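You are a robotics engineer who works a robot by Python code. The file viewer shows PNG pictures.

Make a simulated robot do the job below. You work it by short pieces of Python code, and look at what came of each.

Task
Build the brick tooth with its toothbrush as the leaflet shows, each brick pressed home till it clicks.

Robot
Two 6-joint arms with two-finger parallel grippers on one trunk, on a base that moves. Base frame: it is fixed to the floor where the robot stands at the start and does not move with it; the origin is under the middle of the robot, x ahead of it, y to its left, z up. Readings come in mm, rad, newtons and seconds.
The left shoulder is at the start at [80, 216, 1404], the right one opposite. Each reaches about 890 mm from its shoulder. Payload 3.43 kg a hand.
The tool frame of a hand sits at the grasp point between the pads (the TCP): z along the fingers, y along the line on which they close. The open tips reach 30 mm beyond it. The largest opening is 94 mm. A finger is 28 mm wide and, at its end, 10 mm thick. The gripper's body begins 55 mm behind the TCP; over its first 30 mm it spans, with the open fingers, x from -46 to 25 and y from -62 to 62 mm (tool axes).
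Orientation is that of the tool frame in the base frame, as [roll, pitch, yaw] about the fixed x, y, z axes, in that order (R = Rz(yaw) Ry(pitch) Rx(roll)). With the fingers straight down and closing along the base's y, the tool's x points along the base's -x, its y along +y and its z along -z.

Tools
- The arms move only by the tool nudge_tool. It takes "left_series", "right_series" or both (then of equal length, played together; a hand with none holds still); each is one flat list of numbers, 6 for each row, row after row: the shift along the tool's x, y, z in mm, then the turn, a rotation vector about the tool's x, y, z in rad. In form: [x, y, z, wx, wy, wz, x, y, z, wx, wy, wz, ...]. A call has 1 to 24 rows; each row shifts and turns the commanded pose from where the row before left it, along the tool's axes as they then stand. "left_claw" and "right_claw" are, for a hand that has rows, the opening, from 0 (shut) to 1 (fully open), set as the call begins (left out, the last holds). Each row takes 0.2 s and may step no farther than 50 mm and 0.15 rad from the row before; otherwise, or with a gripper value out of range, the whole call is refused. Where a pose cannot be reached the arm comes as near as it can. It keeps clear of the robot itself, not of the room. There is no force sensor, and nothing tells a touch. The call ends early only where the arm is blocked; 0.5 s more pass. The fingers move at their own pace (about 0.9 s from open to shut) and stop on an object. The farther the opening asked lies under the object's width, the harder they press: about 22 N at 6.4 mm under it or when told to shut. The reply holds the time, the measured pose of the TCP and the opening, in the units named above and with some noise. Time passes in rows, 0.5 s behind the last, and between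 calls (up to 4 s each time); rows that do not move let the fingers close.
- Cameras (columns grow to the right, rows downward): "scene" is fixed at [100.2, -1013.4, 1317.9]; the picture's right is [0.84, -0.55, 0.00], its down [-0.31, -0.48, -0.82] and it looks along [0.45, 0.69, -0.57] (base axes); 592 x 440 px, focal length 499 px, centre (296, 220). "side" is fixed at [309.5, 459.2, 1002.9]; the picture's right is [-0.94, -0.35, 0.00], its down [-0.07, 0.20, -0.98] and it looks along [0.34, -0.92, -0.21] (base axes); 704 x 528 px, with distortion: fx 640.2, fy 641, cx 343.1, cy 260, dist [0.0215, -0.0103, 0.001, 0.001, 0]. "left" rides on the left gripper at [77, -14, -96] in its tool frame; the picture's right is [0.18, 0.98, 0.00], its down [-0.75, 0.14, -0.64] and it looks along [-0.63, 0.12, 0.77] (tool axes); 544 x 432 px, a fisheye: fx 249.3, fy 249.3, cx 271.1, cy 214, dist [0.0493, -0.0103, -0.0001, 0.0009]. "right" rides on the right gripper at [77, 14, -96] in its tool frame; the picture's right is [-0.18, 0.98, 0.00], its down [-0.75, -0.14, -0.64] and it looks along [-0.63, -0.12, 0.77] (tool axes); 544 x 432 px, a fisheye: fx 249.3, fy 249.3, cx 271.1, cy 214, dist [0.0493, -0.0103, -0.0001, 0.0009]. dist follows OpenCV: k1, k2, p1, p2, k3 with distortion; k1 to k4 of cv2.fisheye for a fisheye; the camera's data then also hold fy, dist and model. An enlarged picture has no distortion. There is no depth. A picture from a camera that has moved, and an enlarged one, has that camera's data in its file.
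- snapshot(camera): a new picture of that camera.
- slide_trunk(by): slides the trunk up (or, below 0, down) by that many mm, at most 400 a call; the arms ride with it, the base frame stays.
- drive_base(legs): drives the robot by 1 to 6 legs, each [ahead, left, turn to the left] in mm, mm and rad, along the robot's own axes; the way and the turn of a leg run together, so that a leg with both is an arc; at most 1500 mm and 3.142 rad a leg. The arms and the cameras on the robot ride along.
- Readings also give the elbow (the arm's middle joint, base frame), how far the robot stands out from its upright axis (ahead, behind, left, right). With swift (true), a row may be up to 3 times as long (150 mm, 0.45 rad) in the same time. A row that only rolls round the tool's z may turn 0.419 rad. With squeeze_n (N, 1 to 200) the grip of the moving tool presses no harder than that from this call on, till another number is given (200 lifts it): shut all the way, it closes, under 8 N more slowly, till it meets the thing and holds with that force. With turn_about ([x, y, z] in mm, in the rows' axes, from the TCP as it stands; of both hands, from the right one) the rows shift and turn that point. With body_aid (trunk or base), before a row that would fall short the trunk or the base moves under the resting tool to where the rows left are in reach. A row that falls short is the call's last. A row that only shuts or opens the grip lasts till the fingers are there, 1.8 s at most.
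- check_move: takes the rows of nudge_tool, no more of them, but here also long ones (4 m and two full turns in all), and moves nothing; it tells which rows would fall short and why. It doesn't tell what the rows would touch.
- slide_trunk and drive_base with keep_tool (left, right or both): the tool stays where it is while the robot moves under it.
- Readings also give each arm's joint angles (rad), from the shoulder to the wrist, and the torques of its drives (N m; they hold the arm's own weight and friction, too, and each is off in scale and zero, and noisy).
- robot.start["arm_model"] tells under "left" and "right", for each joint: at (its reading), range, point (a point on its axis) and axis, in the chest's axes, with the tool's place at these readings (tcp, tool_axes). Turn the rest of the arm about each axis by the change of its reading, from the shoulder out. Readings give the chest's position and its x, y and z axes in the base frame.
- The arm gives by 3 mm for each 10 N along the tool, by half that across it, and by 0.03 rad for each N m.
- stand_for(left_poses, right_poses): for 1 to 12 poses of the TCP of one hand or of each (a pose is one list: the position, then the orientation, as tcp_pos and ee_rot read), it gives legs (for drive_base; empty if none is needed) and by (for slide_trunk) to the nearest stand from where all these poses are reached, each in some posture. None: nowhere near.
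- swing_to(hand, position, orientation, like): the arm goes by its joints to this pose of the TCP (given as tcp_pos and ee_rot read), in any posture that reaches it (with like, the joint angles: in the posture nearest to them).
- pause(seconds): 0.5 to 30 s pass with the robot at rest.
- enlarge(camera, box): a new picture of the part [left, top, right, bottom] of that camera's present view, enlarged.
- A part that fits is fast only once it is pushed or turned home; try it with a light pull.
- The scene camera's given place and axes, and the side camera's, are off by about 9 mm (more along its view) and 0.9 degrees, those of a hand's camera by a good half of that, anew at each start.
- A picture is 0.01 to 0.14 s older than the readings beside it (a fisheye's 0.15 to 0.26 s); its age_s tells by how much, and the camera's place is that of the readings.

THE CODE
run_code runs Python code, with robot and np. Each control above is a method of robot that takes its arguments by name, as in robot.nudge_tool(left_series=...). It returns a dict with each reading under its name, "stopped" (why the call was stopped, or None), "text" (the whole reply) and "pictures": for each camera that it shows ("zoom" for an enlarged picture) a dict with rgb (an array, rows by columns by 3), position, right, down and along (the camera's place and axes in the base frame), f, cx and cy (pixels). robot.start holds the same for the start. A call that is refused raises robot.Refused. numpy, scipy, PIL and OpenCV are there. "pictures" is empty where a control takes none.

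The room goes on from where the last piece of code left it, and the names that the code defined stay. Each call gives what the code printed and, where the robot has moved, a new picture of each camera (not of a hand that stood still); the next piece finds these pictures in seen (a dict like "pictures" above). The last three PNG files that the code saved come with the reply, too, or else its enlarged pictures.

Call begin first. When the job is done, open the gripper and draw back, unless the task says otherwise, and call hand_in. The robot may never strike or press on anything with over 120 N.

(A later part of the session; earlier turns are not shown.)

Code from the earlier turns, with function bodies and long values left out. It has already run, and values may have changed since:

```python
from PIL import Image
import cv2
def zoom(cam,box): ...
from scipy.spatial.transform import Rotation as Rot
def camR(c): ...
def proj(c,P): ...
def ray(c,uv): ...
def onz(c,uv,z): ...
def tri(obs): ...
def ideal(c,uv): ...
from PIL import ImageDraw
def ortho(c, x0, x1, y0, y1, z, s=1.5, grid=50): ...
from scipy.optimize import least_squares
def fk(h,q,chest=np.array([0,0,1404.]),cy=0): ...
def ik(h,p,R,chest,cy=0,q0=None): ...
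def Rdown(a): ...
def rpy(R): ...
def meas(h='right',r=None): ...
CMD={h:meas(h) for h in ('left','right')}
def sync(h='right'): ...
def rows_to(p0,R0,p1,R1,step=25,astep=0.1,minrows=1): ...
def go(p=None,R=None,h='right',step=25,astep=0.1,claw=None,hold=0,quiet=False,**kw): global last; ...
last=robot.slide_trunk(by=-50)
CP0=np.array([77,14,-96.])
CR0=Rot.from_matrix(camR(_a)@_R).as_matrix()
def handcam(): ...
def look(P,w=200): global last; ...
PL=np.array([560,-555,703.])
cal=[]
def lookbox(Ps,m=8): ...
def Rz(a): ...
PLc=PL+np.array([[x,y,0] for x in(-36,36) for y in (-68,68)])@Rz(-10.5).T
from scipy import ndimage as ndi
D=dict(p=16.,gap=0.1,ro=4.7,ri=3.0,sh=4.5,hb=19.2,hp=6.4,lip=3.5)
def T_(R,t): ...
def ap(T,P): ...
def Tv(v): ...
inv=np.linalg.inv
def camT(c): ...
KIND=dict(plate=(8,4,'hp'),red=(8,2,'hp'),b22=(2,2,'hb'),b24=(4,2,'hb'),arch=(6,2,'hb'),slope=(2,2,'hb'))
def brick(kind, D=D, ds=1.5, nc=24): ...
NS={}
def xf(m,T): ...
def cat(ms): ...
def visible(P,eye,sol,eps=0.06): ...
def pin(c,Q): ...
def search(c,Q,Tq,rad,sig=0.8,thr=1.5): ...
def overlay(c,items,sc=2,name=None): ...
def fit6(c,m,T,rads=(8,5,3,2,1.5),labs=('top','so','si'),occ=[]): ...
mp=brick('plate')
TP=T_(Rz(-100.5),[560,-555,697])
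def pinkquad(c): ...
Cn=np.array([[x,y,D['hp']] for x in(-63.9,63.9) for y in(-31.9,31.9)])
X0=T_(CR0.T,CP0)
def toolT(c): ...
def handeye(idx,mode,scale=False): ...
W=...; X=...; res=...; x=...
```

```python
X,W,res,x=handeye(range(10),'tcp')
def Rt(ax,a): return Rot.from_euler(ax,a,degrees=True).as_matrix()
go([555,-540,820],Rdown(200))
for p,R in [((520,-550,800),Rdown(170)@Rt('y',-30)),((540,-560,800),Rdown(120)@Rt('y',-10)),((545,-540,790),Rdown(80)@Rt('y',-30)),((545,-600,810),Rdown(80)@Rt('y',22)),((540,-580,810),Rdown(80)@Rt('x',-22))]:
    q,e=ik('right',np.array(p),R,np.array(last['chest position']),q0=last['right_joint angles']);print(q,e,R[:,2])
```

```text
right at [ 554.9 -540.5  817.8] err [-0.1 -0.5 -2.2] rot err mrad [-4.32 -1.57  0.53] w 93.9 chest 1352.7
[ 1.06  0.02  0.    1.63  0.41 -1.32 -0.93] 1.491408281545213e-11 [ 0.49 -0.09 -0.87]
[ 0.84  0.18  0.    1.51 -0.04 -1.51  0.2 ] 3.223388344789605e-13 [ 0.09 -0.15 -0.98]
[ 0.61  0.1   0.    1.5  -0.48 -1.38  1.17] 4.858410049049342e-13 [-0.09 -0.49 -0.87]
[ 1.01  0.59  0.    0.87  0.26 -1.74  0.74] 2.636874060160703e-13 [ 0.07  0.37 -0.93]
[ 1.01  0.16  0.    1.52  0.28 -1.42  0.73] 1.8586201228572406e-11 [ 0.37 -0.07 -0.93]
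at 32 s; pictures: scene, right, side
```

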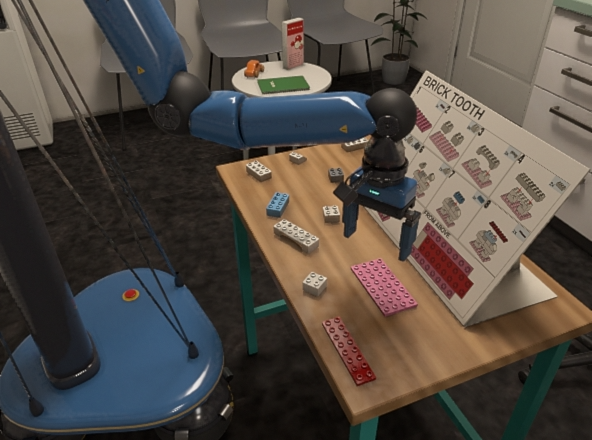

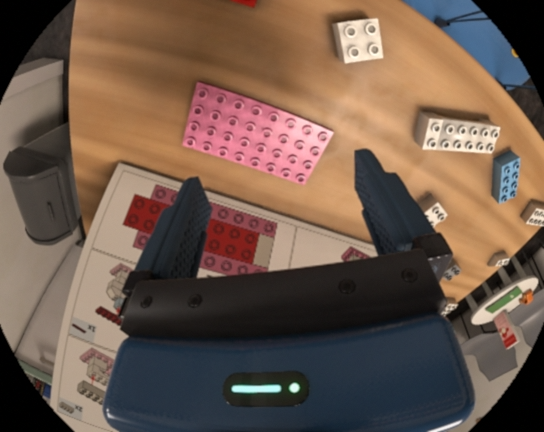

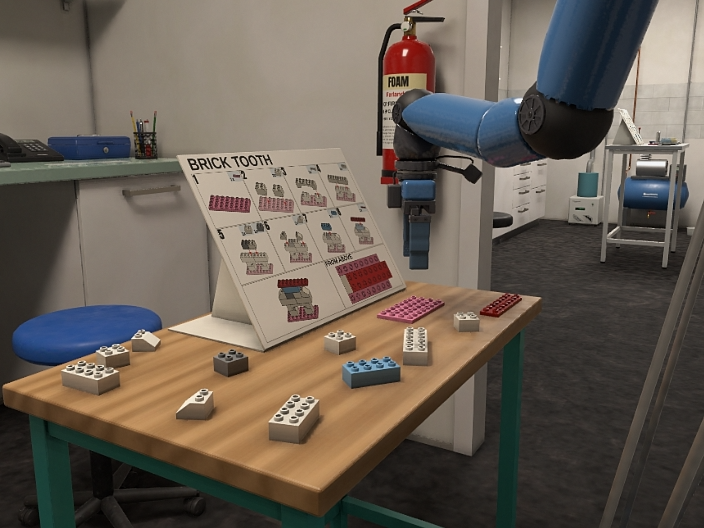

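```python
def robustfit(c,m,T0,tries=8,good=0.4,spread=1.5,**kw):
    best=None
    for k in range(tries):
        T=T0@Tv(np.r_[np.random.randn(3)*spread*(k>0),0,0,0])
        o=fit6(c,m,T,**kw)
        if best is None or o[1]<best[1]: best=o
        if o[1]<good: break
    return best
PLc=ap(W,[[x,y,z] for x in(-66,66) for y in(-34,34) for z in (0,11)])
for p,R in [((510,-550,790),Rdown(170)@Rt('y',-30)),((540,-560,800),Rdown(120)@Rt('y',-10)),((555,-520,790),Rdown(80)@Rt('y',-30)),((545,-620,810),Rdown(80)@Rt('y',22)),((540,-590,800),Rdown(80)@Rt('x',-22)),((550,-590,790),Rdown(80))]:
    go(p,R,hold=3)
    c=lookbox(PLc);cal.append(c)
    c['T'],e,n=robustfit(c,mp,inv(toolT(c)@X)@W,rads=(8,5,4,3,2,2,1.5));print(e,n)
X,W,res,x=handeye(range(len(cal)),'tcp');print(res,x[:3],np.degrees(x[3:6]),W[:3,3],np.degrees(rpy(W[:3,:3])),X[:3,3])
Xc,Wc,res,x=handeye(range(len(cal)),'cam');print(res.std(0),x[:3],np.degrees(x[3:6]),Wc[:3,3],np.degrees(rpy(Wc[:3,:3])),Xc[:3,3])
```

```text
right at [ 510.4 -551.7  788. ] err [ 0.4 -1.7 -2. ] rot err mrad [1.64 1.33 0.74] w 93.9 chest 1352.7
0.4545468352848 1713
right at [ 539.4 -561.5  799.4] err [-0.6 -1.5 -0.6] rot err mrad [-0.45  3.83  3.98] w 93.9 chest 1352.7
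0.2824222808755169 1738
right at [ 553.6 -520.4  786.8] err [-1.4 -0.4 -3.2] rot err mrad [-1.98  2.62  3.44] w 93.9 chest 1352.7
0.34163252205325156 1730
right at [ 545.1 -620.2  807.8] err [ 0.1 -0.2 -2.2] rot err mrad [-0.22  4.36  3.45] w 93.9 chest 1352.7
0.2288349518271938 1783
right at [ 539.4 -590.9  798.3] err [-0.6 -0.9 -1.7] rot err mrad [-1.91  0.72  3.74] w 93.9 chest 1352.7
0.24208852874369077 1785
right at [ 549.5 -590.7  789.1] err [-0.5 -0.7 -0.9] rot err mrad [-2.51  3.07  1.73] w 93.9 chest 1352.7
0.24717605149815233 1791
[[-0.04 -0.55  0.02 -0.1  -0.68 -0.04]
 [-0.48  0.31  0.1  -0.57 -0.48 -0.14]
 [-0.34 -0.56  0.15 -0.91 -0.32  0.43]
 [ 0.14  0.69 -0.19  0.2  -0.73 -0.02]
 [ 0.26  0.07 -1.82  0.31 -0.27  0.15]
 [ 0.51  0.52  0.51  0.39 -0.17  0.12]
 [ 0.26  0.59 -0.85  0.21  0.04 -0.31]
 [-0.24 -0.28  0.47  0.39  0.6  -0.29]
 [ 0.19  0.38  0.22 -0.5   0.32 -0.01]
 [-0.14  0.33  1.23  0.23  0.46 -0.07]
 [ 0.07  0.55 -0.01 -0.31  0.12  0.03]
 [-0.23 -0.38  0.81  0.13  0.11 -0.01]
 [ 0.12 -0.66 -0.9   0.29  0.53 -0.08]
 [-0.02 -0.79  0.34  0.43  0.42 -0.07]
 [ 0.17 -0.42  0.28  0.08  0.23  0.31]
 [-0.21  0.22 -0.36 -0.26 -0.17  0.  ]] [-1.69 -0.45 -6.76] [-0.15 -0.78  0.23] [ 563.51 -558.62  699.58] [  -0.07   -0.12 -101.94] [  81.91   13.21 -100.89]
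[0.63 0.85 0.54 0.34 0.35 0.18] [-2.42 -0.12 -7.17] [-0.07 -0.76  0.18] [ 563.53 -559.33  699.96] [  -0.09   -0.04 -101.92] [  82.05   12.49 -101.43]
at 47 s; pictures: scene, right, side, 071_zoom.png, 073_zoom.png, 075_zoom.png
```

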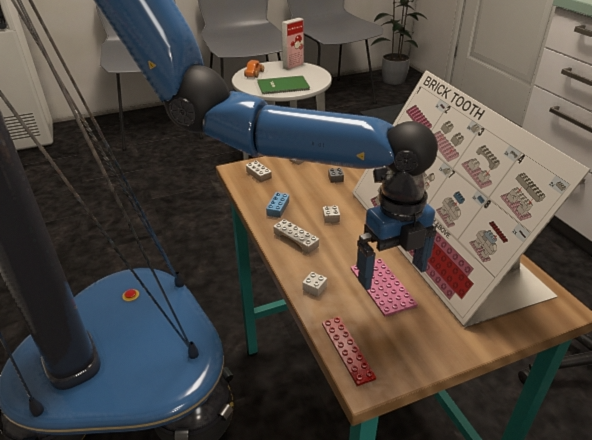

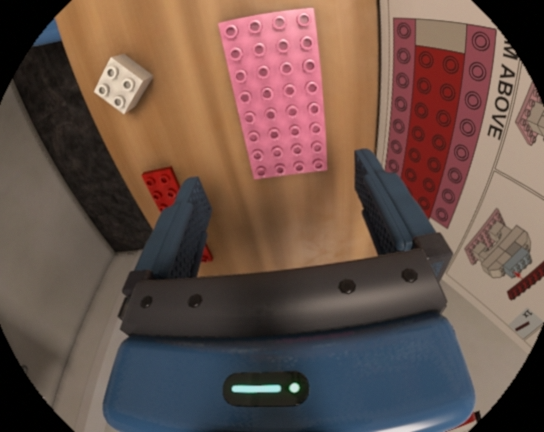

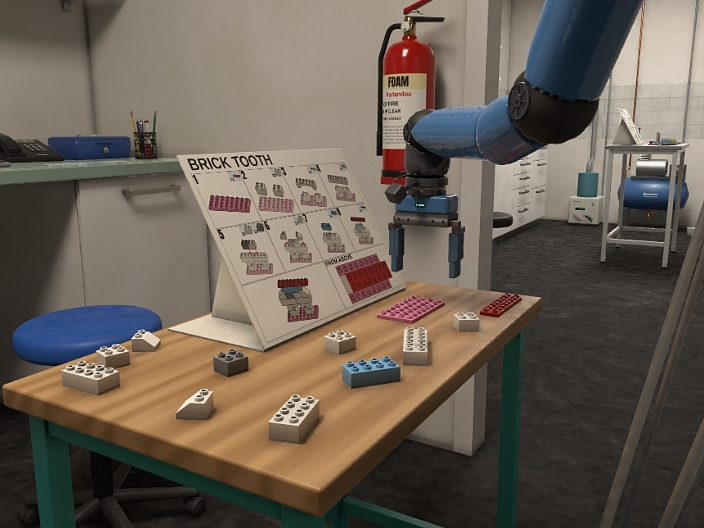

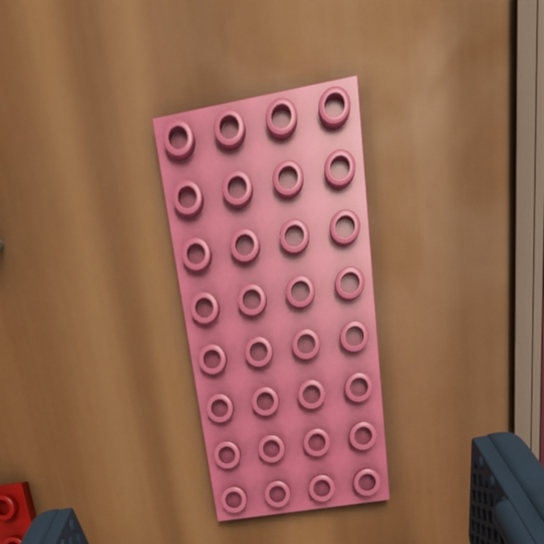

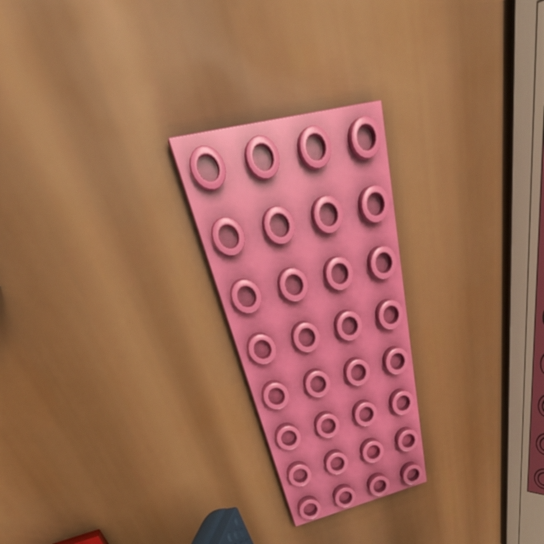

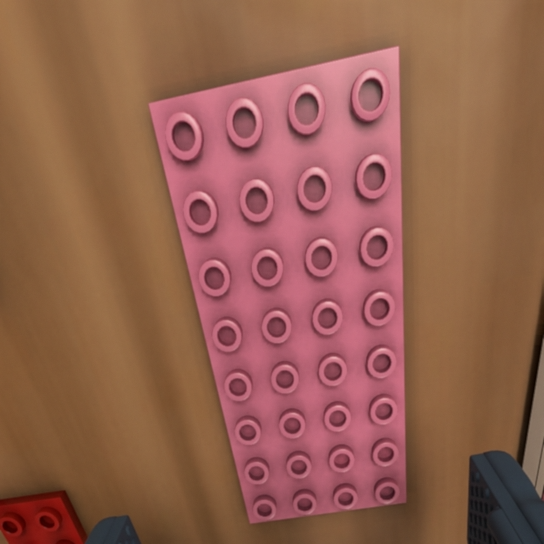

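```python
def fitdims(views,kind,keys,labs=('top','so','si','bot'),its=3,rad=2):
    Dn=dict(D)
    for it in range(its):
        m=brick(kind,Dn);dP=[]
        for k in keys:
            D2=dict(Dn);D2[k]+=0.01;dP.append((brick(kind,D2)['P']-m['P'])/0.01)
        dP=np.array(dP);ob=[]
        for c in views:
            mm=xf(m,c['T']);v=visible(mm['P'],np.zeros(3),mm['sol'])&np.isin(m['L'],labs)
            e,n,ok,w=search(c,mm['P'][v],mm['T'][v],rad);ob.append((np.where(v)[0][ok],e[ok],n[ok],w[ok]))
        K=len(keys)
        def f(x):
            P=m['P']+np.tensordot(x[:K],dP,1)
            return np.concatenate([w*((pin(c,ap(c['T']@Tv(x[K+6*i:K+6*i+6]),P[ix]))-e)*n).sum(1) for i,(c,(ix,e,n,w)) in enumerate(zip(views,ob))])
        s=least_squares(f,np.zeros(K+6*len(views)),loss='cauchy',f_scale=0.4,x_scale=[1]*K+[1,1,1,.02,.02,.02]*len(views),max_nfev=12)
        for j,k in enumerate(keys): Dn[k]+=s.x[j]
        for i,c in enumerate(views): c['T']=c['T']@Tv(s.x[K+6*i:K+6*i+6])
        print({k:round(Dn[k],3) for k in keys},np.median(np.abs(s.fun)))
    return Dn
Dn=fitdims([cal[i] for i in(0,1,2,7,10,11,12,14)],'plate',['ro','ri','sh','hp','gap'])
overlay(cal[10],[(brick('plate',Dn),cal[10]['T'])],name='a.png')
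```

```text
{'ro': np.float64(4.581), 'ri': np.float64(2.902), 'sh': np.float64(4.144), 'hp': np.float64(7.146), 'gap': np.float64(0.25)} 0.1428269826110145
{'ro': np.float64(4.577), 'ri': np.float64(2.902), 'sh': np.float64(4.14), 'hp': np.float64(7.158), 'gap': np.float64(0.249)} 0.1384735187384614
{'ro': np.float64(4.577), 'ri': np.float64(2.902), 'sh': np.float64(4.139), 'hp': np.float64(7.165), 'gap': np.float64(0.248)} 0.13852590724819866
at 47 s; pictures: a.png
```

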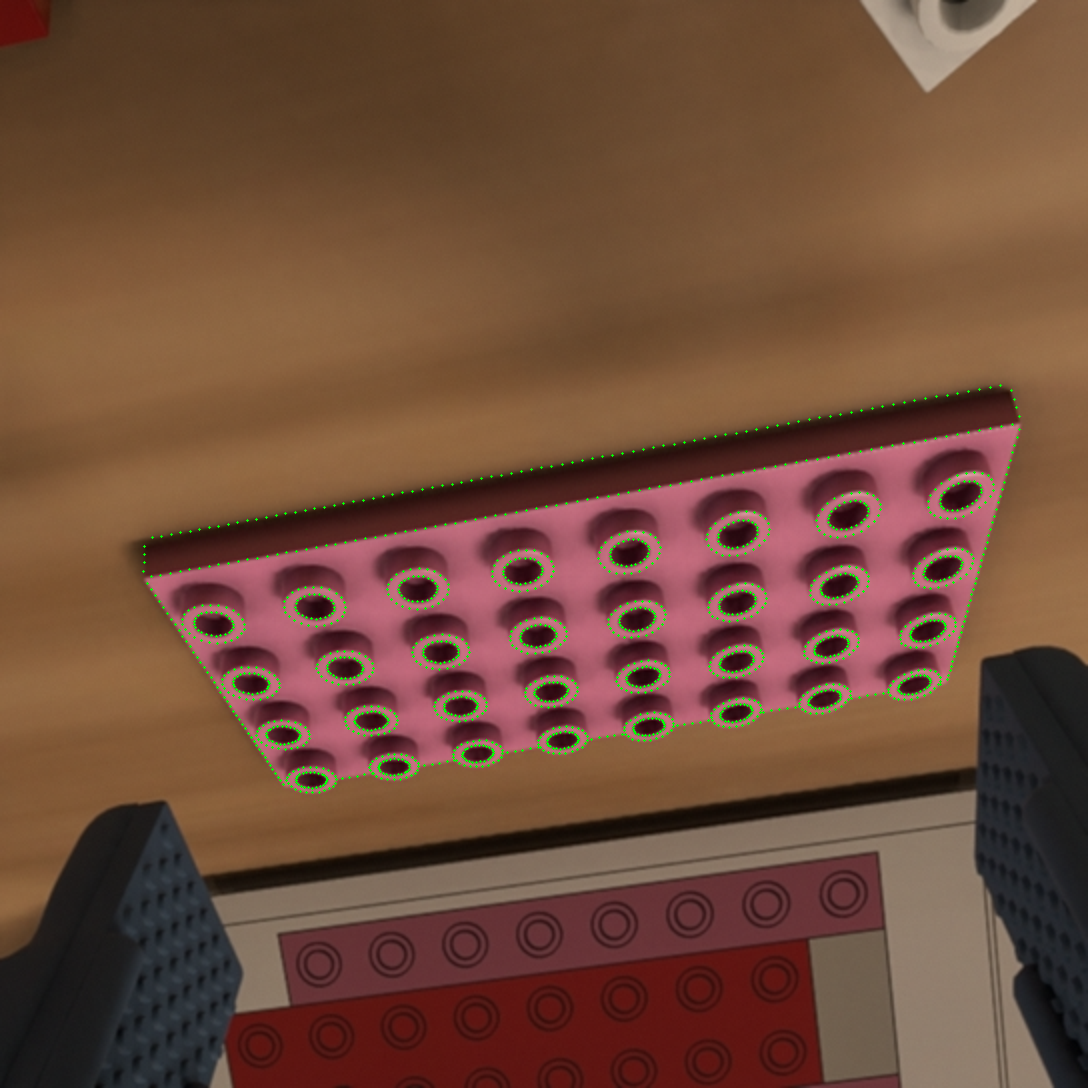

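```python
D.update(ro=4.58,ri=2.9,sh=4.14,gap=0.25,hp=6.4)
mp=brick('plate')
for c in cal: c['T'],e,n=fit6(c,mp,c['T']@Tv(np.r_[0,0,0.76,0,0,0]) if not c.get('fx') else c['T'],rads=(2,1.5));c['fx']=1
X,W,res,x=handeye(range(len(cal)),'tcp');Xc,Wc,_,_=handeye(range(len(cal)),'cam');print(res.std(0),W[:3,3],X[:3,3],Wc[:3,3])
ZT=W[2,3]
def flat(x,y,yaw,z=None): return T_(Rz(yaw),[x,y,ZT if z is None else z])
def yawof(T): return np.degrees(np.arctan2(T[1,0],T[0,0]))
def show(T): return '%s yaw %.2f tilt %s'%(T[:3,3],yawof(T),np.degrees(T[:2,2]))
def c2w(c):
    A=toolT(c)@X;B=camT(c)@inv(X0)@Xc;E=inv(A)@B
    return A@Tv(0.35*np.r_[E[:3,3],Rot.from_matrix(E[:3,:3]).as_rotvec()])
def grad(c,sig):
    k=('g',sig)
    if k not in c:
        im=cv2.GaussianBlur(c['rgb'].astype(np.float32),(0,0),sig);c[k]=np.dstack([cv2.Sobel(im,cv2.CV_32F,1,0)/8,cv2.Sobel(im,cv2.CV_32F,0,1)/8])
    return c[k]
def coarse(c,m,T0,rng=12,st=1.0,yaws=np.arange(-12,13,2),sig=2.0,occ=[],zs=(0,),labs=('top','so','si','vert')):
    G=grad(c,sig);Hh,Ww=G.shape[:2];g=np.arange(-rng,rng+.01,st);off=np.array([[a,b,z] for a in g for b in g for z in zs]);best=(-1,)
    for yw in yaws:
        T=T0@T_(Rz(yw),[0,0,0]);mm=xf(m,T);v=visible(mm['P'],np.zeros(3),mm['sol']+occ)&np.isin(m['L'],labs)
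        ix=np.where(v)[0];ix=ix[::max(1,len(ix)//350)];Q=mm['P'][ix]
        tt=pin(c,Q+0.05*mm['T'][ix])-pin(c,Q);tt/=np.linalg.norm(tt,axis=1,keepdims=True);n=np.c_[-tt[:,1],tt[:,0]]
        QQ=(Q[None]+(off@T0[:3,:3].T)[:,None]).reshape(-1,3);uv=np.rint(pin(c,QQ)).astype(int)
        ins=(uv[:,0]>=0)&(uv[:,0]<Ww)&(uv[:,1]>=0)&(uv[:,1]<Hh)
        gg=(G[uv[:,1].clip(0,Hh-1),uv[:,0].clip(0,Ww-1)]*ins[:,None]).reshape(len(off),-1,6)
        a=np.linalg.norm(gg[...,:3]*n[None,:,:1]+gg[...,3:]*n[None,:,1:],axis=2);b=np.linalg.norm(gg[...,:3]*tt[None,:,:1]+gg[...,3:]*tt[None,:,1:],axis=2)
        s=(np.sqrt(a+.3)-np.sqrt(b+.3)).mean(1);j=s.argmax()
        if s[j]>best[0]: best=(s[j],T0@T_(Rz(yw),off[j]))
    return best[1],best[0]
def corners(kind,T,pad=0):
    nx,ny,hk=KIND[kind];return ap(T,[[x,y,z] for x in(-nx*8-pad,nx*8+pad) for y in(-ny*8-pad,ny*8+pad) for z in(0,D[hk]+5)])
def locate(kind,Tg,rng=12,yaws=np.arange(-14,15,2),name='a.png',pad=None,occ=[]):
    c=lookbox(corners(kind,Tg,rng*0.7 if pad is None else pad),4);m=brick(kind);C=c2w(c)
    T,s=coarse(c,m,inv(C)@Tg,rng,1.0 if rng>4 else 0.5,yaws,sig=max(1.5,c['f']/350),zs=(0,) if rng>4 else (-1,0,1))
    T,e,n=fit6(c,m,T,rads=(6,4,3,2,2,1.5),labs=('top','so','si','vert'));c['T']=T
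    print(kind,'score %.2f err %.2f n %d'%(s,e,n),show(C@T))
    if name: overlay(c,[(m,T)],name=name)
    return C@T,c
go([465,-490,790],Rdown(110),hold=3)
Tb,c=locate('b22',flat(465,-490,20),14,np.arange(-44,45,3))
```

```text
[0.23 0.52 0.7  0.26 0.3  0.21] [ 563.51 -558.6   699.88] [  82.21   13.12 -100.46] [ 563.54 -559.32  700.26]
right at [ 465.  -492.1  787.8] err [ 0.  -2.1 -2.2] rot err mrad [3.02 0.47 1.14] w 93.9 chest 1352.7
b22 score 2.21 err 0.17 n 314 [ 462.57 -493.58  699.04] yaw 24.72 tilt [-0.1   0.01]
at 49 s; pictures: scene, right, side, a.png
```

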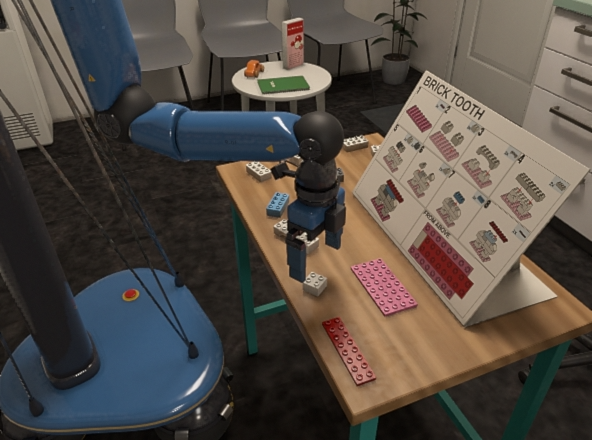

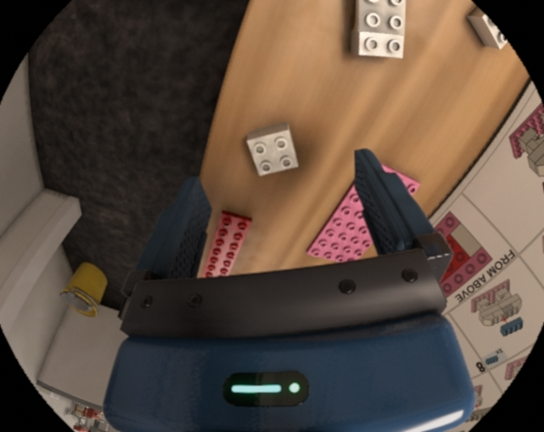

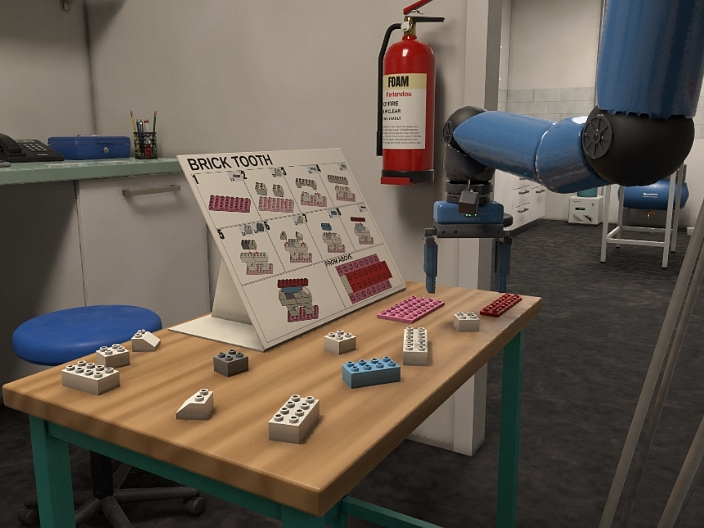

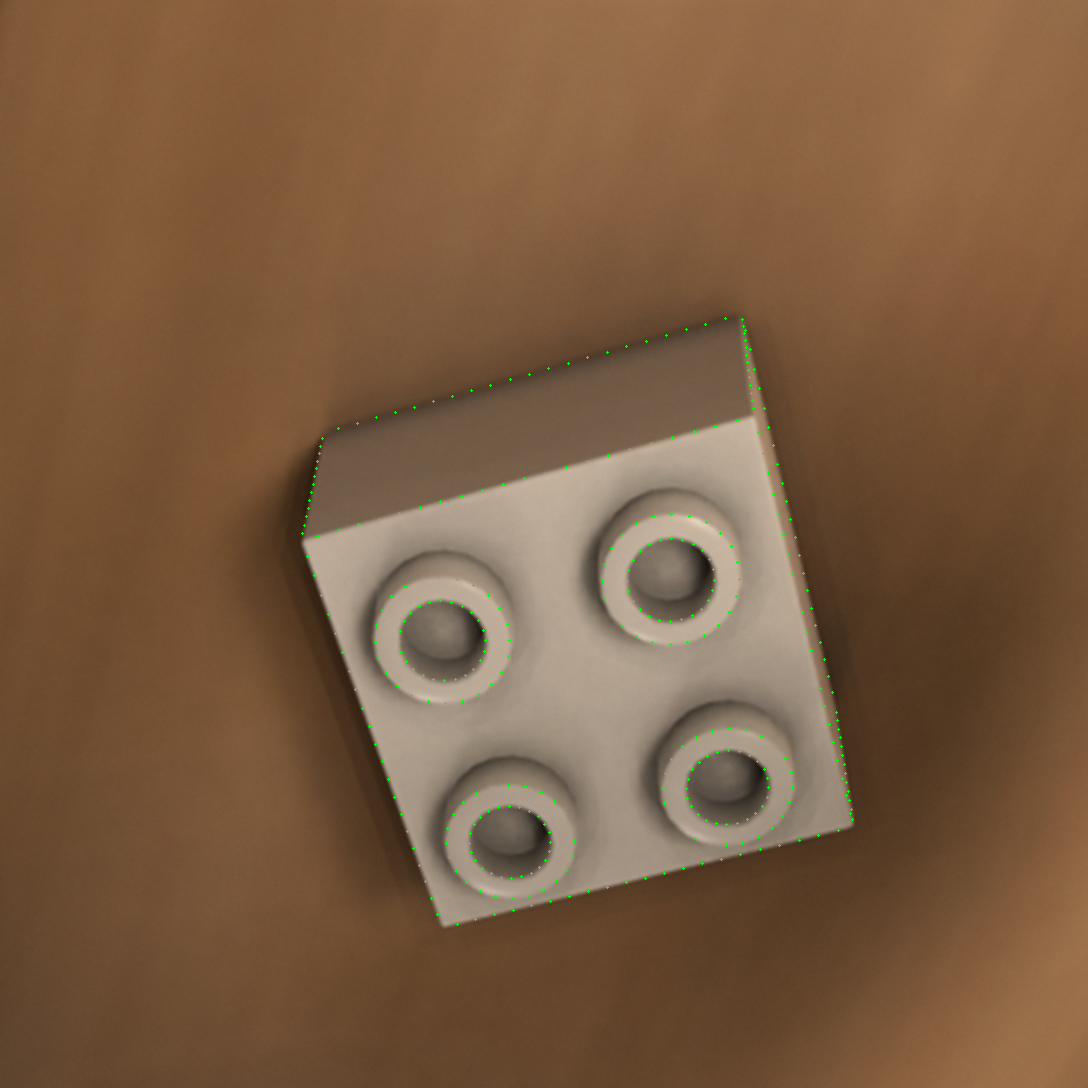

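```python
bv=[c]
go([462.8,-492.8,770],Rdown(114.7),claw=0.62,hold=3)
Tb,c=locate('b22',Tb,3,[-1,0,1],pad=3);bv.append(c)
go([462.8,-492.8,740],Rdown(114.7),step=10,hold=3)
Tb,c=locate('b22',Tb,3,[-1,0,1],pad=12);bv.append(c)
print('in tool',show(inv(toolT(c))@Tb))
fitdims(bv,'b22',['ro','ri','sh','gap'],labs=('top','so','si','vert'))
z=zoom('side',[425,270,525,345]);Image.fromarray(z['rgb']).save('b.png')
```

```text
right at [ 462.4 -495.1  768.4] err [-0.4 -2.3 -1.6] rot err mrad [-0.25  0.54  2.11] w 58.0 chest 1353.6
b22 score 1.92 err 0.21 n 291 [ 461.99 -493.39  699.77] yaw 24.71 tilt [-0.11 -0.04]
right at [ 462.3 -494.6  738.3] err [-0.5 -1.8 -1.7] rot err mrad [-0.25  0.54  2.11] w 58.0 chest 1353.6
b22 score 2.13 err 0.13 n 281 [ 462.89 -493.71  700.47] yaw 24.73 tilt [-0.17  0.12]
in tool [ 0.56  0.93 37.83] yaw 90.09 tilt [ 0.18 -0.14]
{'ro': np.float64(4.6), 'ri': np.float64(2.94), 'sh': np.float64(4.191), 'gap': np.float64(0.231)} 0.15677380654625694
{'ro': np.float64(4.6), 'ri': np.float64(2.943), 'sh': np.float64(4.193), 'gap': np.float64(0.233)} 0.1533145638349259
{'ro': np.float64(4.601), 'ri': np.float64(2.943), 'sh': np.float64(4.193), 'gap': np.float64(0.232)} 0.15297403199481602
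at 51 s; pictures: scene, right, side, a.png, b.png
```

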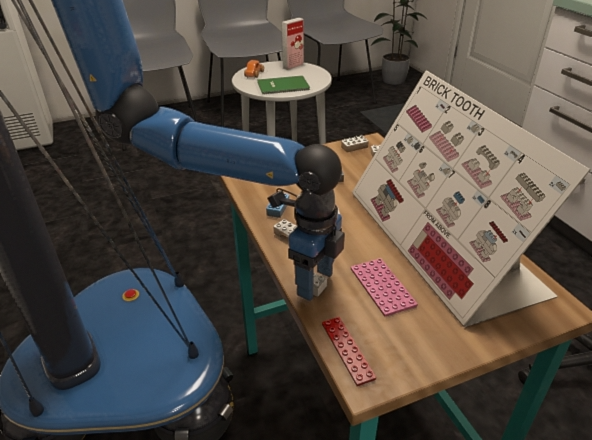

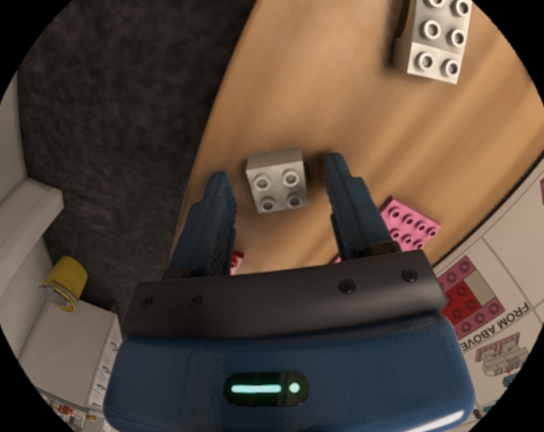

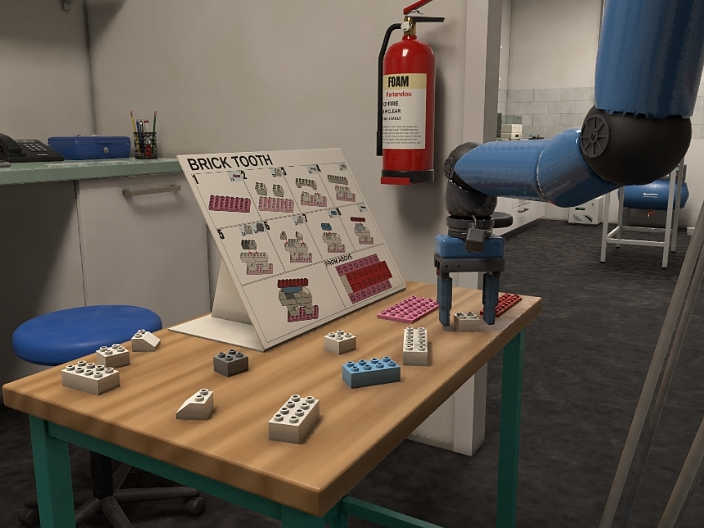

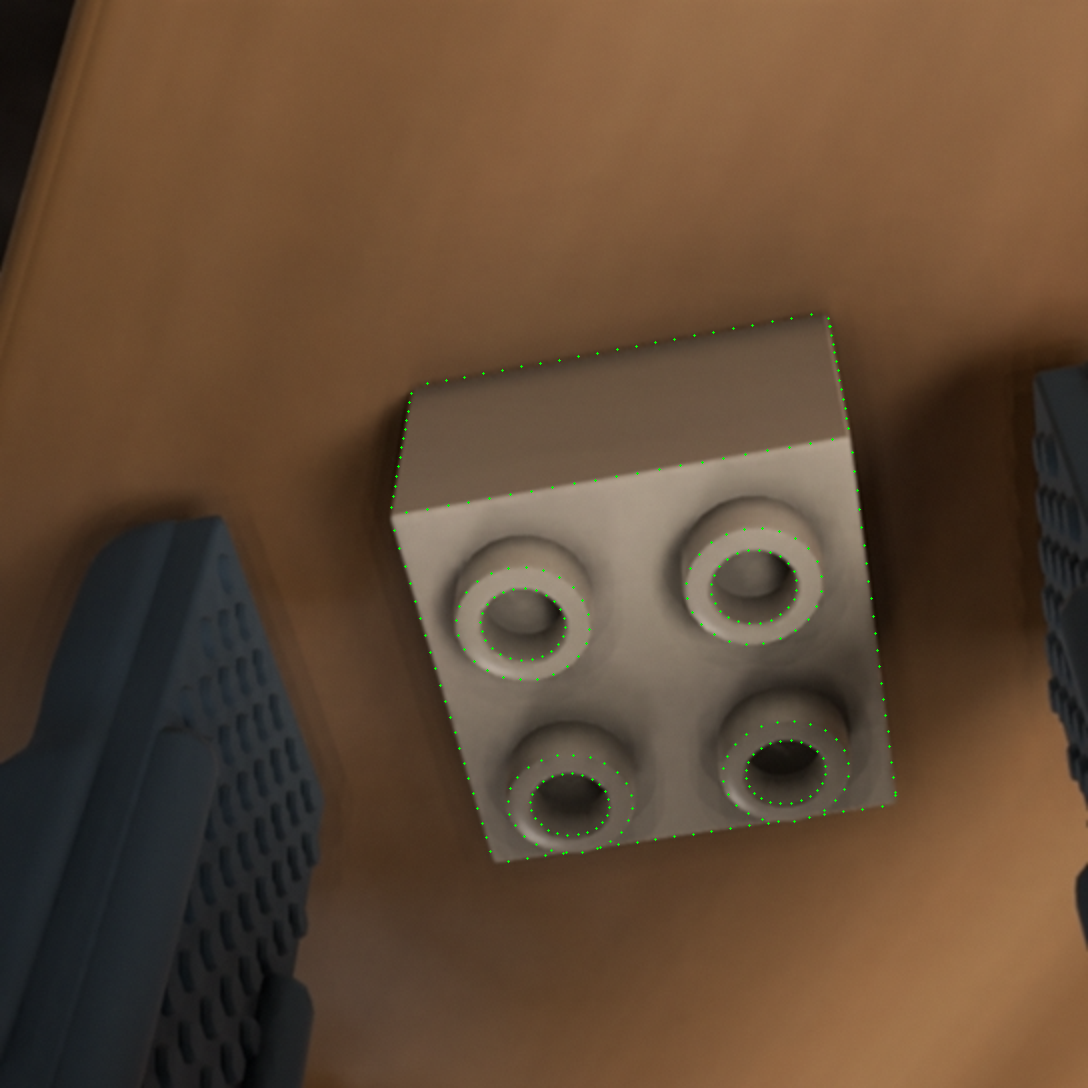

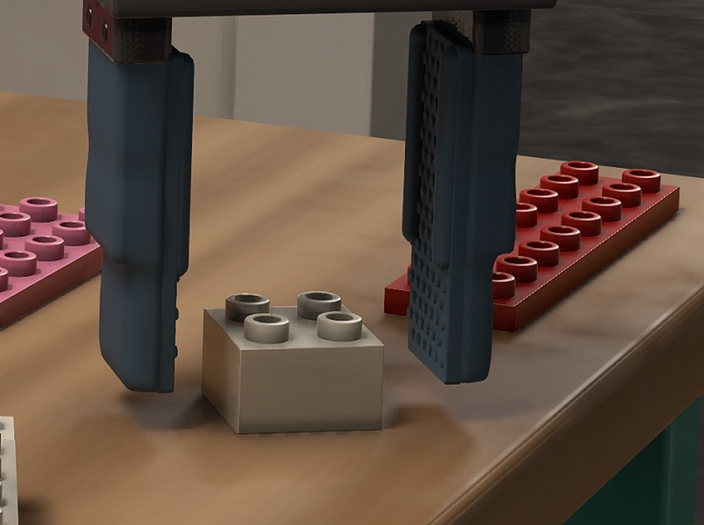

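```python
D.update(ro=4.6,ri=2.93,sh=4.18,gap=0.235);mp=brick('plate')
def rel(dx=0,dy=0,dz=0,**k): return go(CMD['right'][0]+[dx,dy,dz],**k)
def claw(v,hold=5,**k): return go(claw=v,hold=hold,**k)
HB=inv(toolT(c))@Tb   # brick in tool
claw(0)
rel(dz=40,step=10,hold=2)
def inhand(kind,H,rng=2.5,name='a.png',labs=('top','so','si','vert')):
    Tg=T_(meas()[1],meas()[0])@H
    c=lookbox(corners(kind,Tg,6),4);m=brick(kind)
    T,s=coarse(c,m,inv(X)@H,rng,0.5,[-2,-1,0,1,2],sig=3,zs=(-1,0,1))
    T,e,n=fit6(c,m,T,rads=(6,4,3,2,2,1.5),labs=labs);c['T']=T
    print('in hand score %.2f err %.2f n %d'%(s,e,n),show(X@T))
    if name: overlay(c,[(m,T)],name=name)
    return X@T,c
HB,c=inhand('b22',HB)
print(last['text'])
```

```text
right at [ 462.7 -494.6  738.5] err [-0.1 -1.8 -1.5] rot err mrad [-0.25  0.54  2.11] w 30.8 chest 1353.6
right at [ 461.8 -494.5  777.8] err [-1.  -1.7 -2.2] rot err mrad [1.57 1.38 2.11] w 30.8 chest 1353.6
in hand score 1.52 err 0.32 n 252 [ 0.95  0.3  37.97] yaw 89.45 tilt [ 0.19 -0.34]
t: 54.2
left_tcp_pos: [832.2, 402.4, 1010.0]
left_ee_rot: [-3.141, 0.0, -2.844]
left_gripper_width: 93.9
left_joint angles: [0.305, 0.892, 0.0, 0.983, 0.0, -1.874, -0.012]
left_joint torques: [-0.89, 18.76, 0.53, 4.82, 0.19, -0.38, -0.07]
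left_elbow: [532.5, 308.2, 1156.3]
right_tcp_pos: [461.8, -494.5, 777.8]
right_ee_rot: [-3.141, -0.002, 2.004]
right_gripper_width: 30.8
right_joint angles: [0.908, -0.005, 0.0, 1.672, 0.0, -1.667, 0.234]
right_joint torques: [0.21, 7.42, -0.04, 6.68, -0.12, -0.11, -0.16]
right_elbow: [262.8, -243.9, 991.1]
right joints allow a turn about the tool's z of: [2.618, -3.142]
trunk travel left (down, up): [-685.0, 155.0]
robot x, y, heading: [161.9, 0.6, -0.001]
stands out: [720.0, 343.0, 466.0, 548.0]
chest position: [163.1, -0.3, 1353.6]
chest axes: [[1.0, 0.0016, -0.0002], [-0.0016, 1.0, -0.0001], [0.0002, 0.0001, 1.0]]
at 54 s; pictures: scene, right, side, a.png
```

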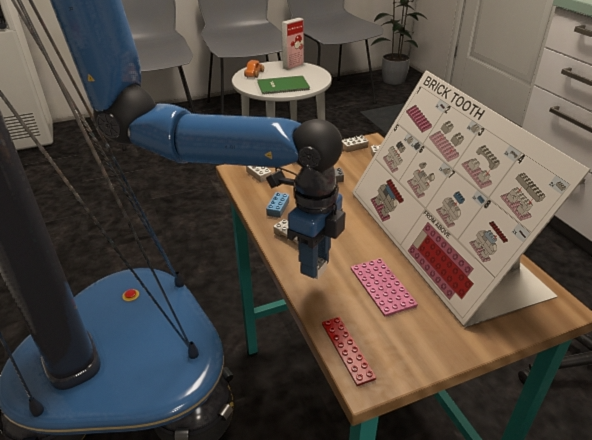

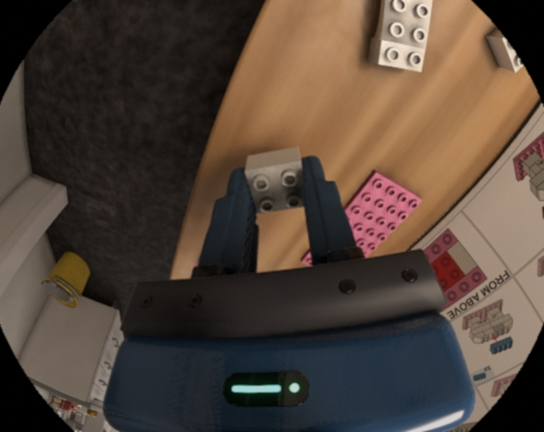

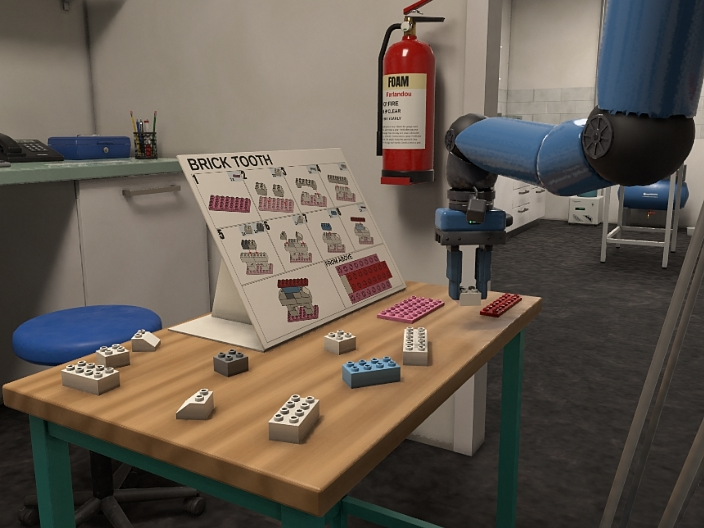

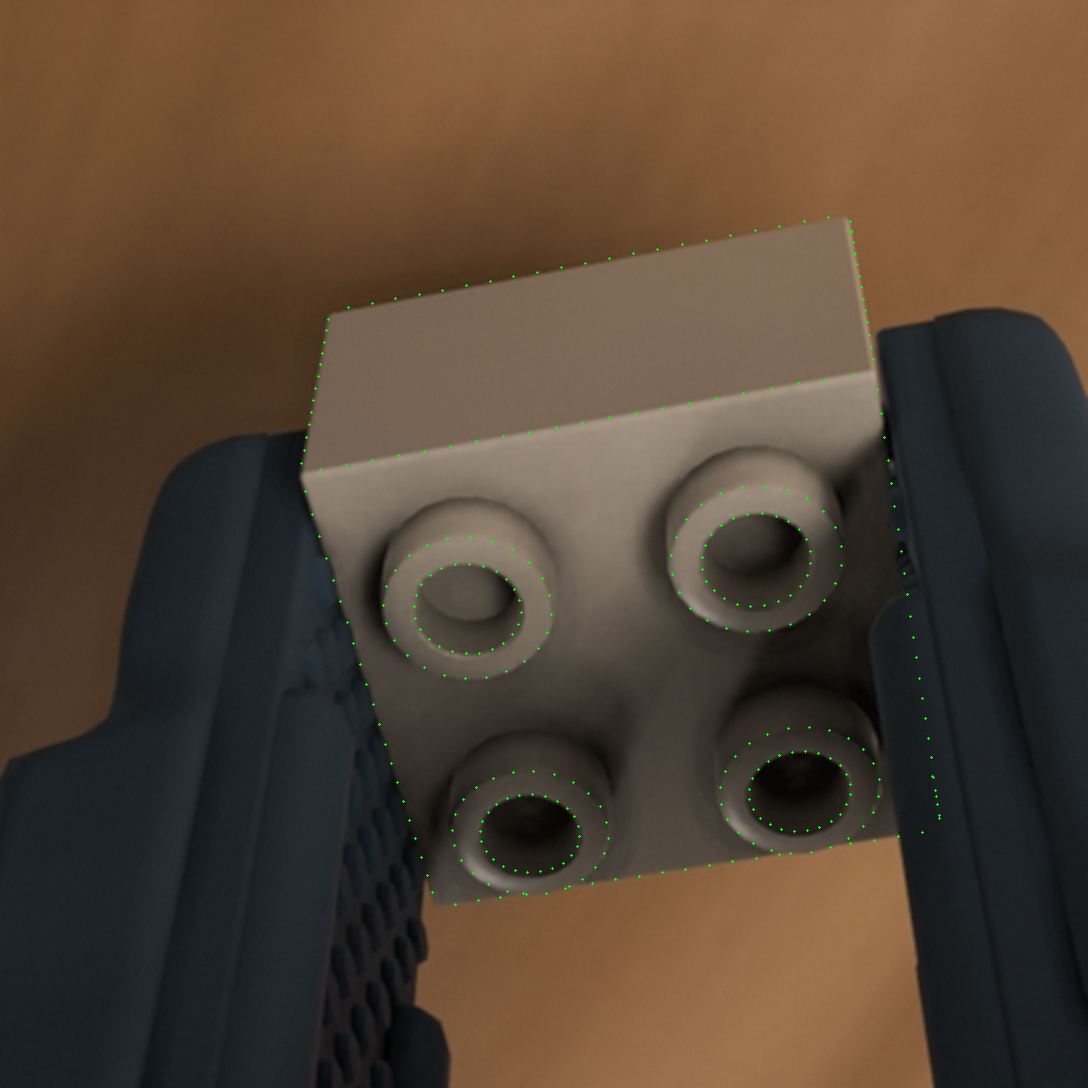

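```python
def boxsol(lo,hi): return (np.r_[np.eye(3),-np.eye(3)],np.r_[hi,-np.array(lo,float)])
def fingers(w=None,m=0.7):
    w=(last['right_gripper_width']+0.7 if w is None else w)/2;s=[]
    for g in(1,-1):
        for xh,y0,y1,z0,z1 in((11.5,w+0.3,w+11+m,0,30+m),(14.5+m,w-m,w+19,-60,8)):
            s.append(boxsol([-xh,min(g*y0,g*y1),z0],[xh,max(g*y0,g*y1),z1]))
    s.append(boxsol([-46,-62,-85],[26,62,-54]))
    return xf(dict(P=np.zeros((1,3)),T=np.zeros((1,3)),L=None,sol=s),inv(X))['sol']
def inhand(kind,H,rng=2.5,name='a.png',labs=('top','so','si','vert')):
    Tg=T_(meas()[1],meas()[0])@H
    c=lookbox(corners(kind,Tg,6),4);m=brick(kind);oc=fingers()
    T,s=coarse(c,m,inv(X)@H,rng,0.5,[-2,-1,0,1,2],sig=3,zs=(-1,0,1),occ=oc)
    T,e,n=fit6(c,m,T,rads=(6,4,3,2,2,1.5),labs=labs,occ=oc);c['T']=T
    print('in hand score %.2f err %.2f n %d'%(s,e,n),show(X@T),'pitch/roll',np.degrees((X@T)[:2,2]))
    if name: overlay(c,[(m,T)],name=name)
    return X@T,c
HB=HB@T_(Rz(-90),[0,0,0]);print(HB)
HB,c=inhand('b22',HB,name=None)
built=[('plate',np.eye(4))]
def slot(x,lev,flip=False): return T_(Rz(180 if flip else 0),[x,0,D['hp']+lev*D['hb']])
def struct(): return cat([xf(brick(k),T) for k,T in built])
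def toolfor(Tbw,H):
    G=Tbw@inv(H);return G[:3,3],G[:3,:3]
def up(h,x=0,y=0): return T_(np.eye(3),[x,y,h])
def seestruct(kind=None,H=None,box=None,search_rng=2.5,name='b.png',labs=('top','so','si','vert')):
    global W
    ms=struct();oc=fingers()
    Ps=np.vstack([corners(k,W@T,2) for k,T in built]) if box is None else box
    c=lookbox(Ps,4);C=c2w(c);T=inv(C)@W;items=[]
    if kind:
        mb=brick(kind);oc=oc+xf(brick(kind,dict(D,gap=-0.3)),inv(X)@H)['sol'];items=[(mb,inv(X)@H)]
    s=0
    if search_rng: T,s=coarse(c,ms,T,search_rng,0.5,[-1,0,1] if search_rng<4 else [-6,-4,-2,0,2,4,6],sig=2,zs=(-1,0,1),occ=oc)
    T,e,n=fit6(c,ms,T,rads=(4,3,2,2,1.5),labs=labs,occ=oc);c['T']=T
    Wn=C@T;print('struct score %.2f err %.2f n %d f %d'%(s,e,n,c['f']),show(Wn))
    if name: overlay(c,[(ms,T)]+items,name=name)
    return Wn,c
def relerr(c,H,SL):
    E=inv(c['T']@SL)@inv(X)@H
    print('  brick vs slot',E[:3,3],'rot deg',np.degrees(Rot.from_matrix(E[:3,:3]).as_rotvec()));return E
if HB[0,0]>0: HB=HB@T_(Rz(180),[0,0,0])
SL=slot(32,0)
p,R=toolfor(W@SL@up(30),HB);print(p,R)
go(p,R)
p,R=toolfor(W@SL@up(11),HB);go(p,R,step=8,hold=3)
Wn,c=seestruct('b22',HB);E=relerr(c,HB,SL)
```

```text
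[[-1.    0.01  0.    0.95]
 [ 0.01  1.   -0.01  0.3 ]
 [-0.   -0.01 -1.   37.97]
 [ 0.    0.    0.    1.  ]]
in hand score 1.67 err 0.34 n 248 [ 0.93  0.29 38.  ] yaw 179.46 tilt [ 0.18 -0.34] pitch/roll [ 0.18 -0.34]
[ 556.57 -590.82  774.32] [[ 0.22  0.98 -0.  ]
 [ 0.98 -0.22  0.  ]
 [ 0.   -0.01 -1.  ]]
right at [ 554.5 -593.4  772.8] err [-2.07 -2.58 -1.52] rot err mrad [-0.52  6.48 -0.65] w 30.8 chest 1353.9
right at [ 554.6 -591.6  753.3] err [-1.97 -0.76 -2.02] rot err mrad [-0.95  4.53  0.35] w 30.8 chest 1353.0
struct score 2.77 err 0.15 n 1227 f 454 [ 562.78 -558.65  699.71] yaw -101.98 tilt [ 0.08 -0.05]
  brick vs slot [ 1.29 -0.61  9.54] rot deg [-0.11 -0.18  0.05]
at 57 s; pictures: scene, right, side, b.png
```

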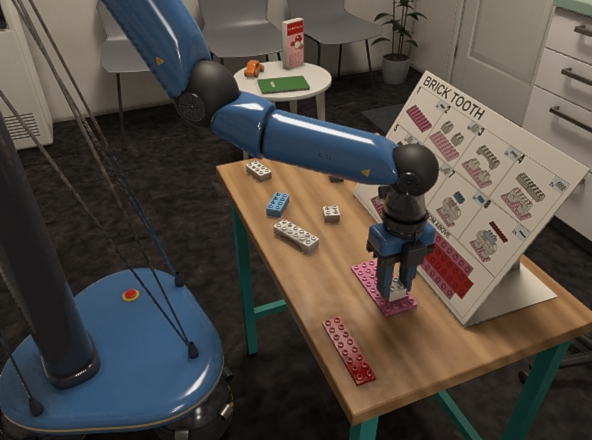

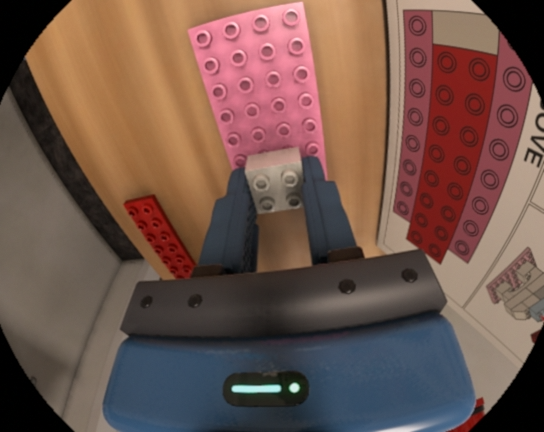

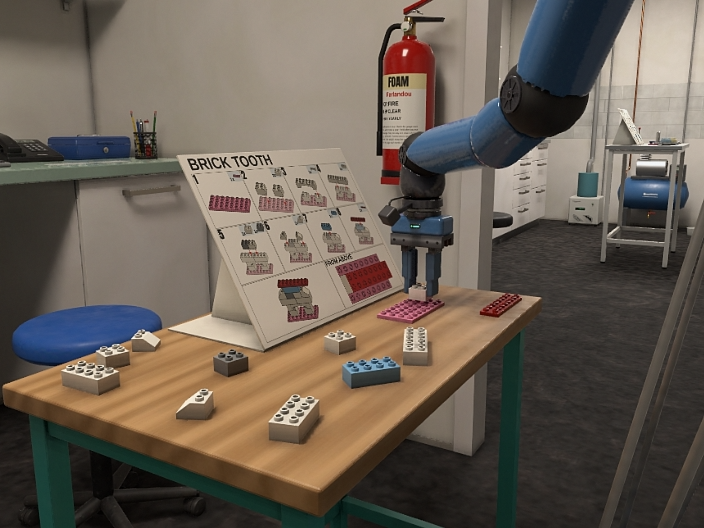

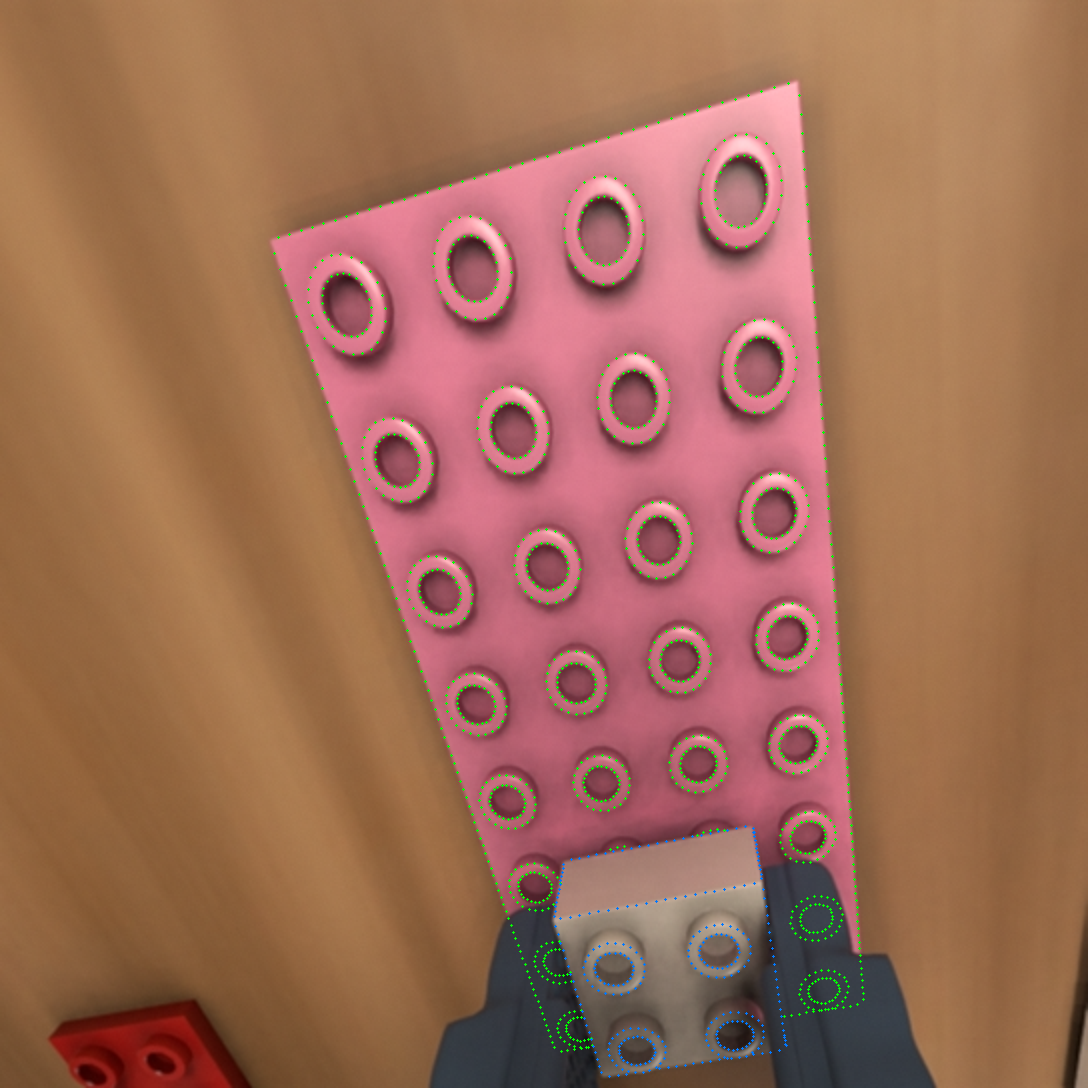

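```python
mb=brick('b22')
T,e,n=fit6(c,mb,inv(X)@HB,rads=(2,1.5),labs=('top','so','si','vert'),occ=fingers());print(show(X@T),e, np.mean(pin(c,ap(T,mb['P']))-pin(c,ap(inv(X)@HB,mb['P'])),0))
def correct(E,H,SL,Wn,ztarget,xy=(0,0),rot=True,gain=1.0):
    # move so that the brick's pose in the slot frame goes from E to (xy, ztarget)
    Sw=Wn@SL;Et=up(ztarget,*xy)
    if not rot: Et[:3,:3]=E[:3,:3]
    G0=Sw@E@inv(H);G1=Sw@Et@inv(H)
    p,R=CMD['right'];return go(p+gain*(G1[:3,3]-G0[:3,3]),G1[:3,:3]@G0[:3,:3].T@R,step=4,hold=2)
correct(E,HB,SL,Wn,6.0)
Wn,c=seestruct('b22',HB,name=None);E=relerr(c,HB,SL)
T,e,n=fit6(c,mb,inv(X)@HB,rads=(2,1.5),labs=('top','so','si','vert'),occ=fingers());print(show(X@T),e)
z=zoom('side',[370,265,470,340]);z=zoom('scene',[345,250,435,318])
print(last['right_joint torques'])
```

```text
[ 0.99  0.11 37.87] yaw 179.62 tilt [ 0.56 -0.03] 0.20641084207940535 [-0.39 -0.14]
right at [ 556.7 -591.2  749. ] err [-0.64 -1.39 -2.77] rot err mrad [3.71 3.3  0.31] w 30.8 chest 1353.0
struct score 2.45 err 0.15 n 1193 f 441 [ 564.64 -559.21  698.73] yaw -102.03 tilt [ 0.11 -0.07]
  brick vs slot [-0.02 -1.    6.13] rot deg [0.05 0.26 0.06]
[ 0.91  0.08 37.95] yaw 179.71 tilt [0.65 0.03] 0.19836012045760099
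[-0.42, 13.96, -0.04, 6.8, -0.18, -0.04, -0.1]
at 58 s; pictures: scene, right, side, 096_zoom.png, 097_zoom.png, 098_zoom.png
```

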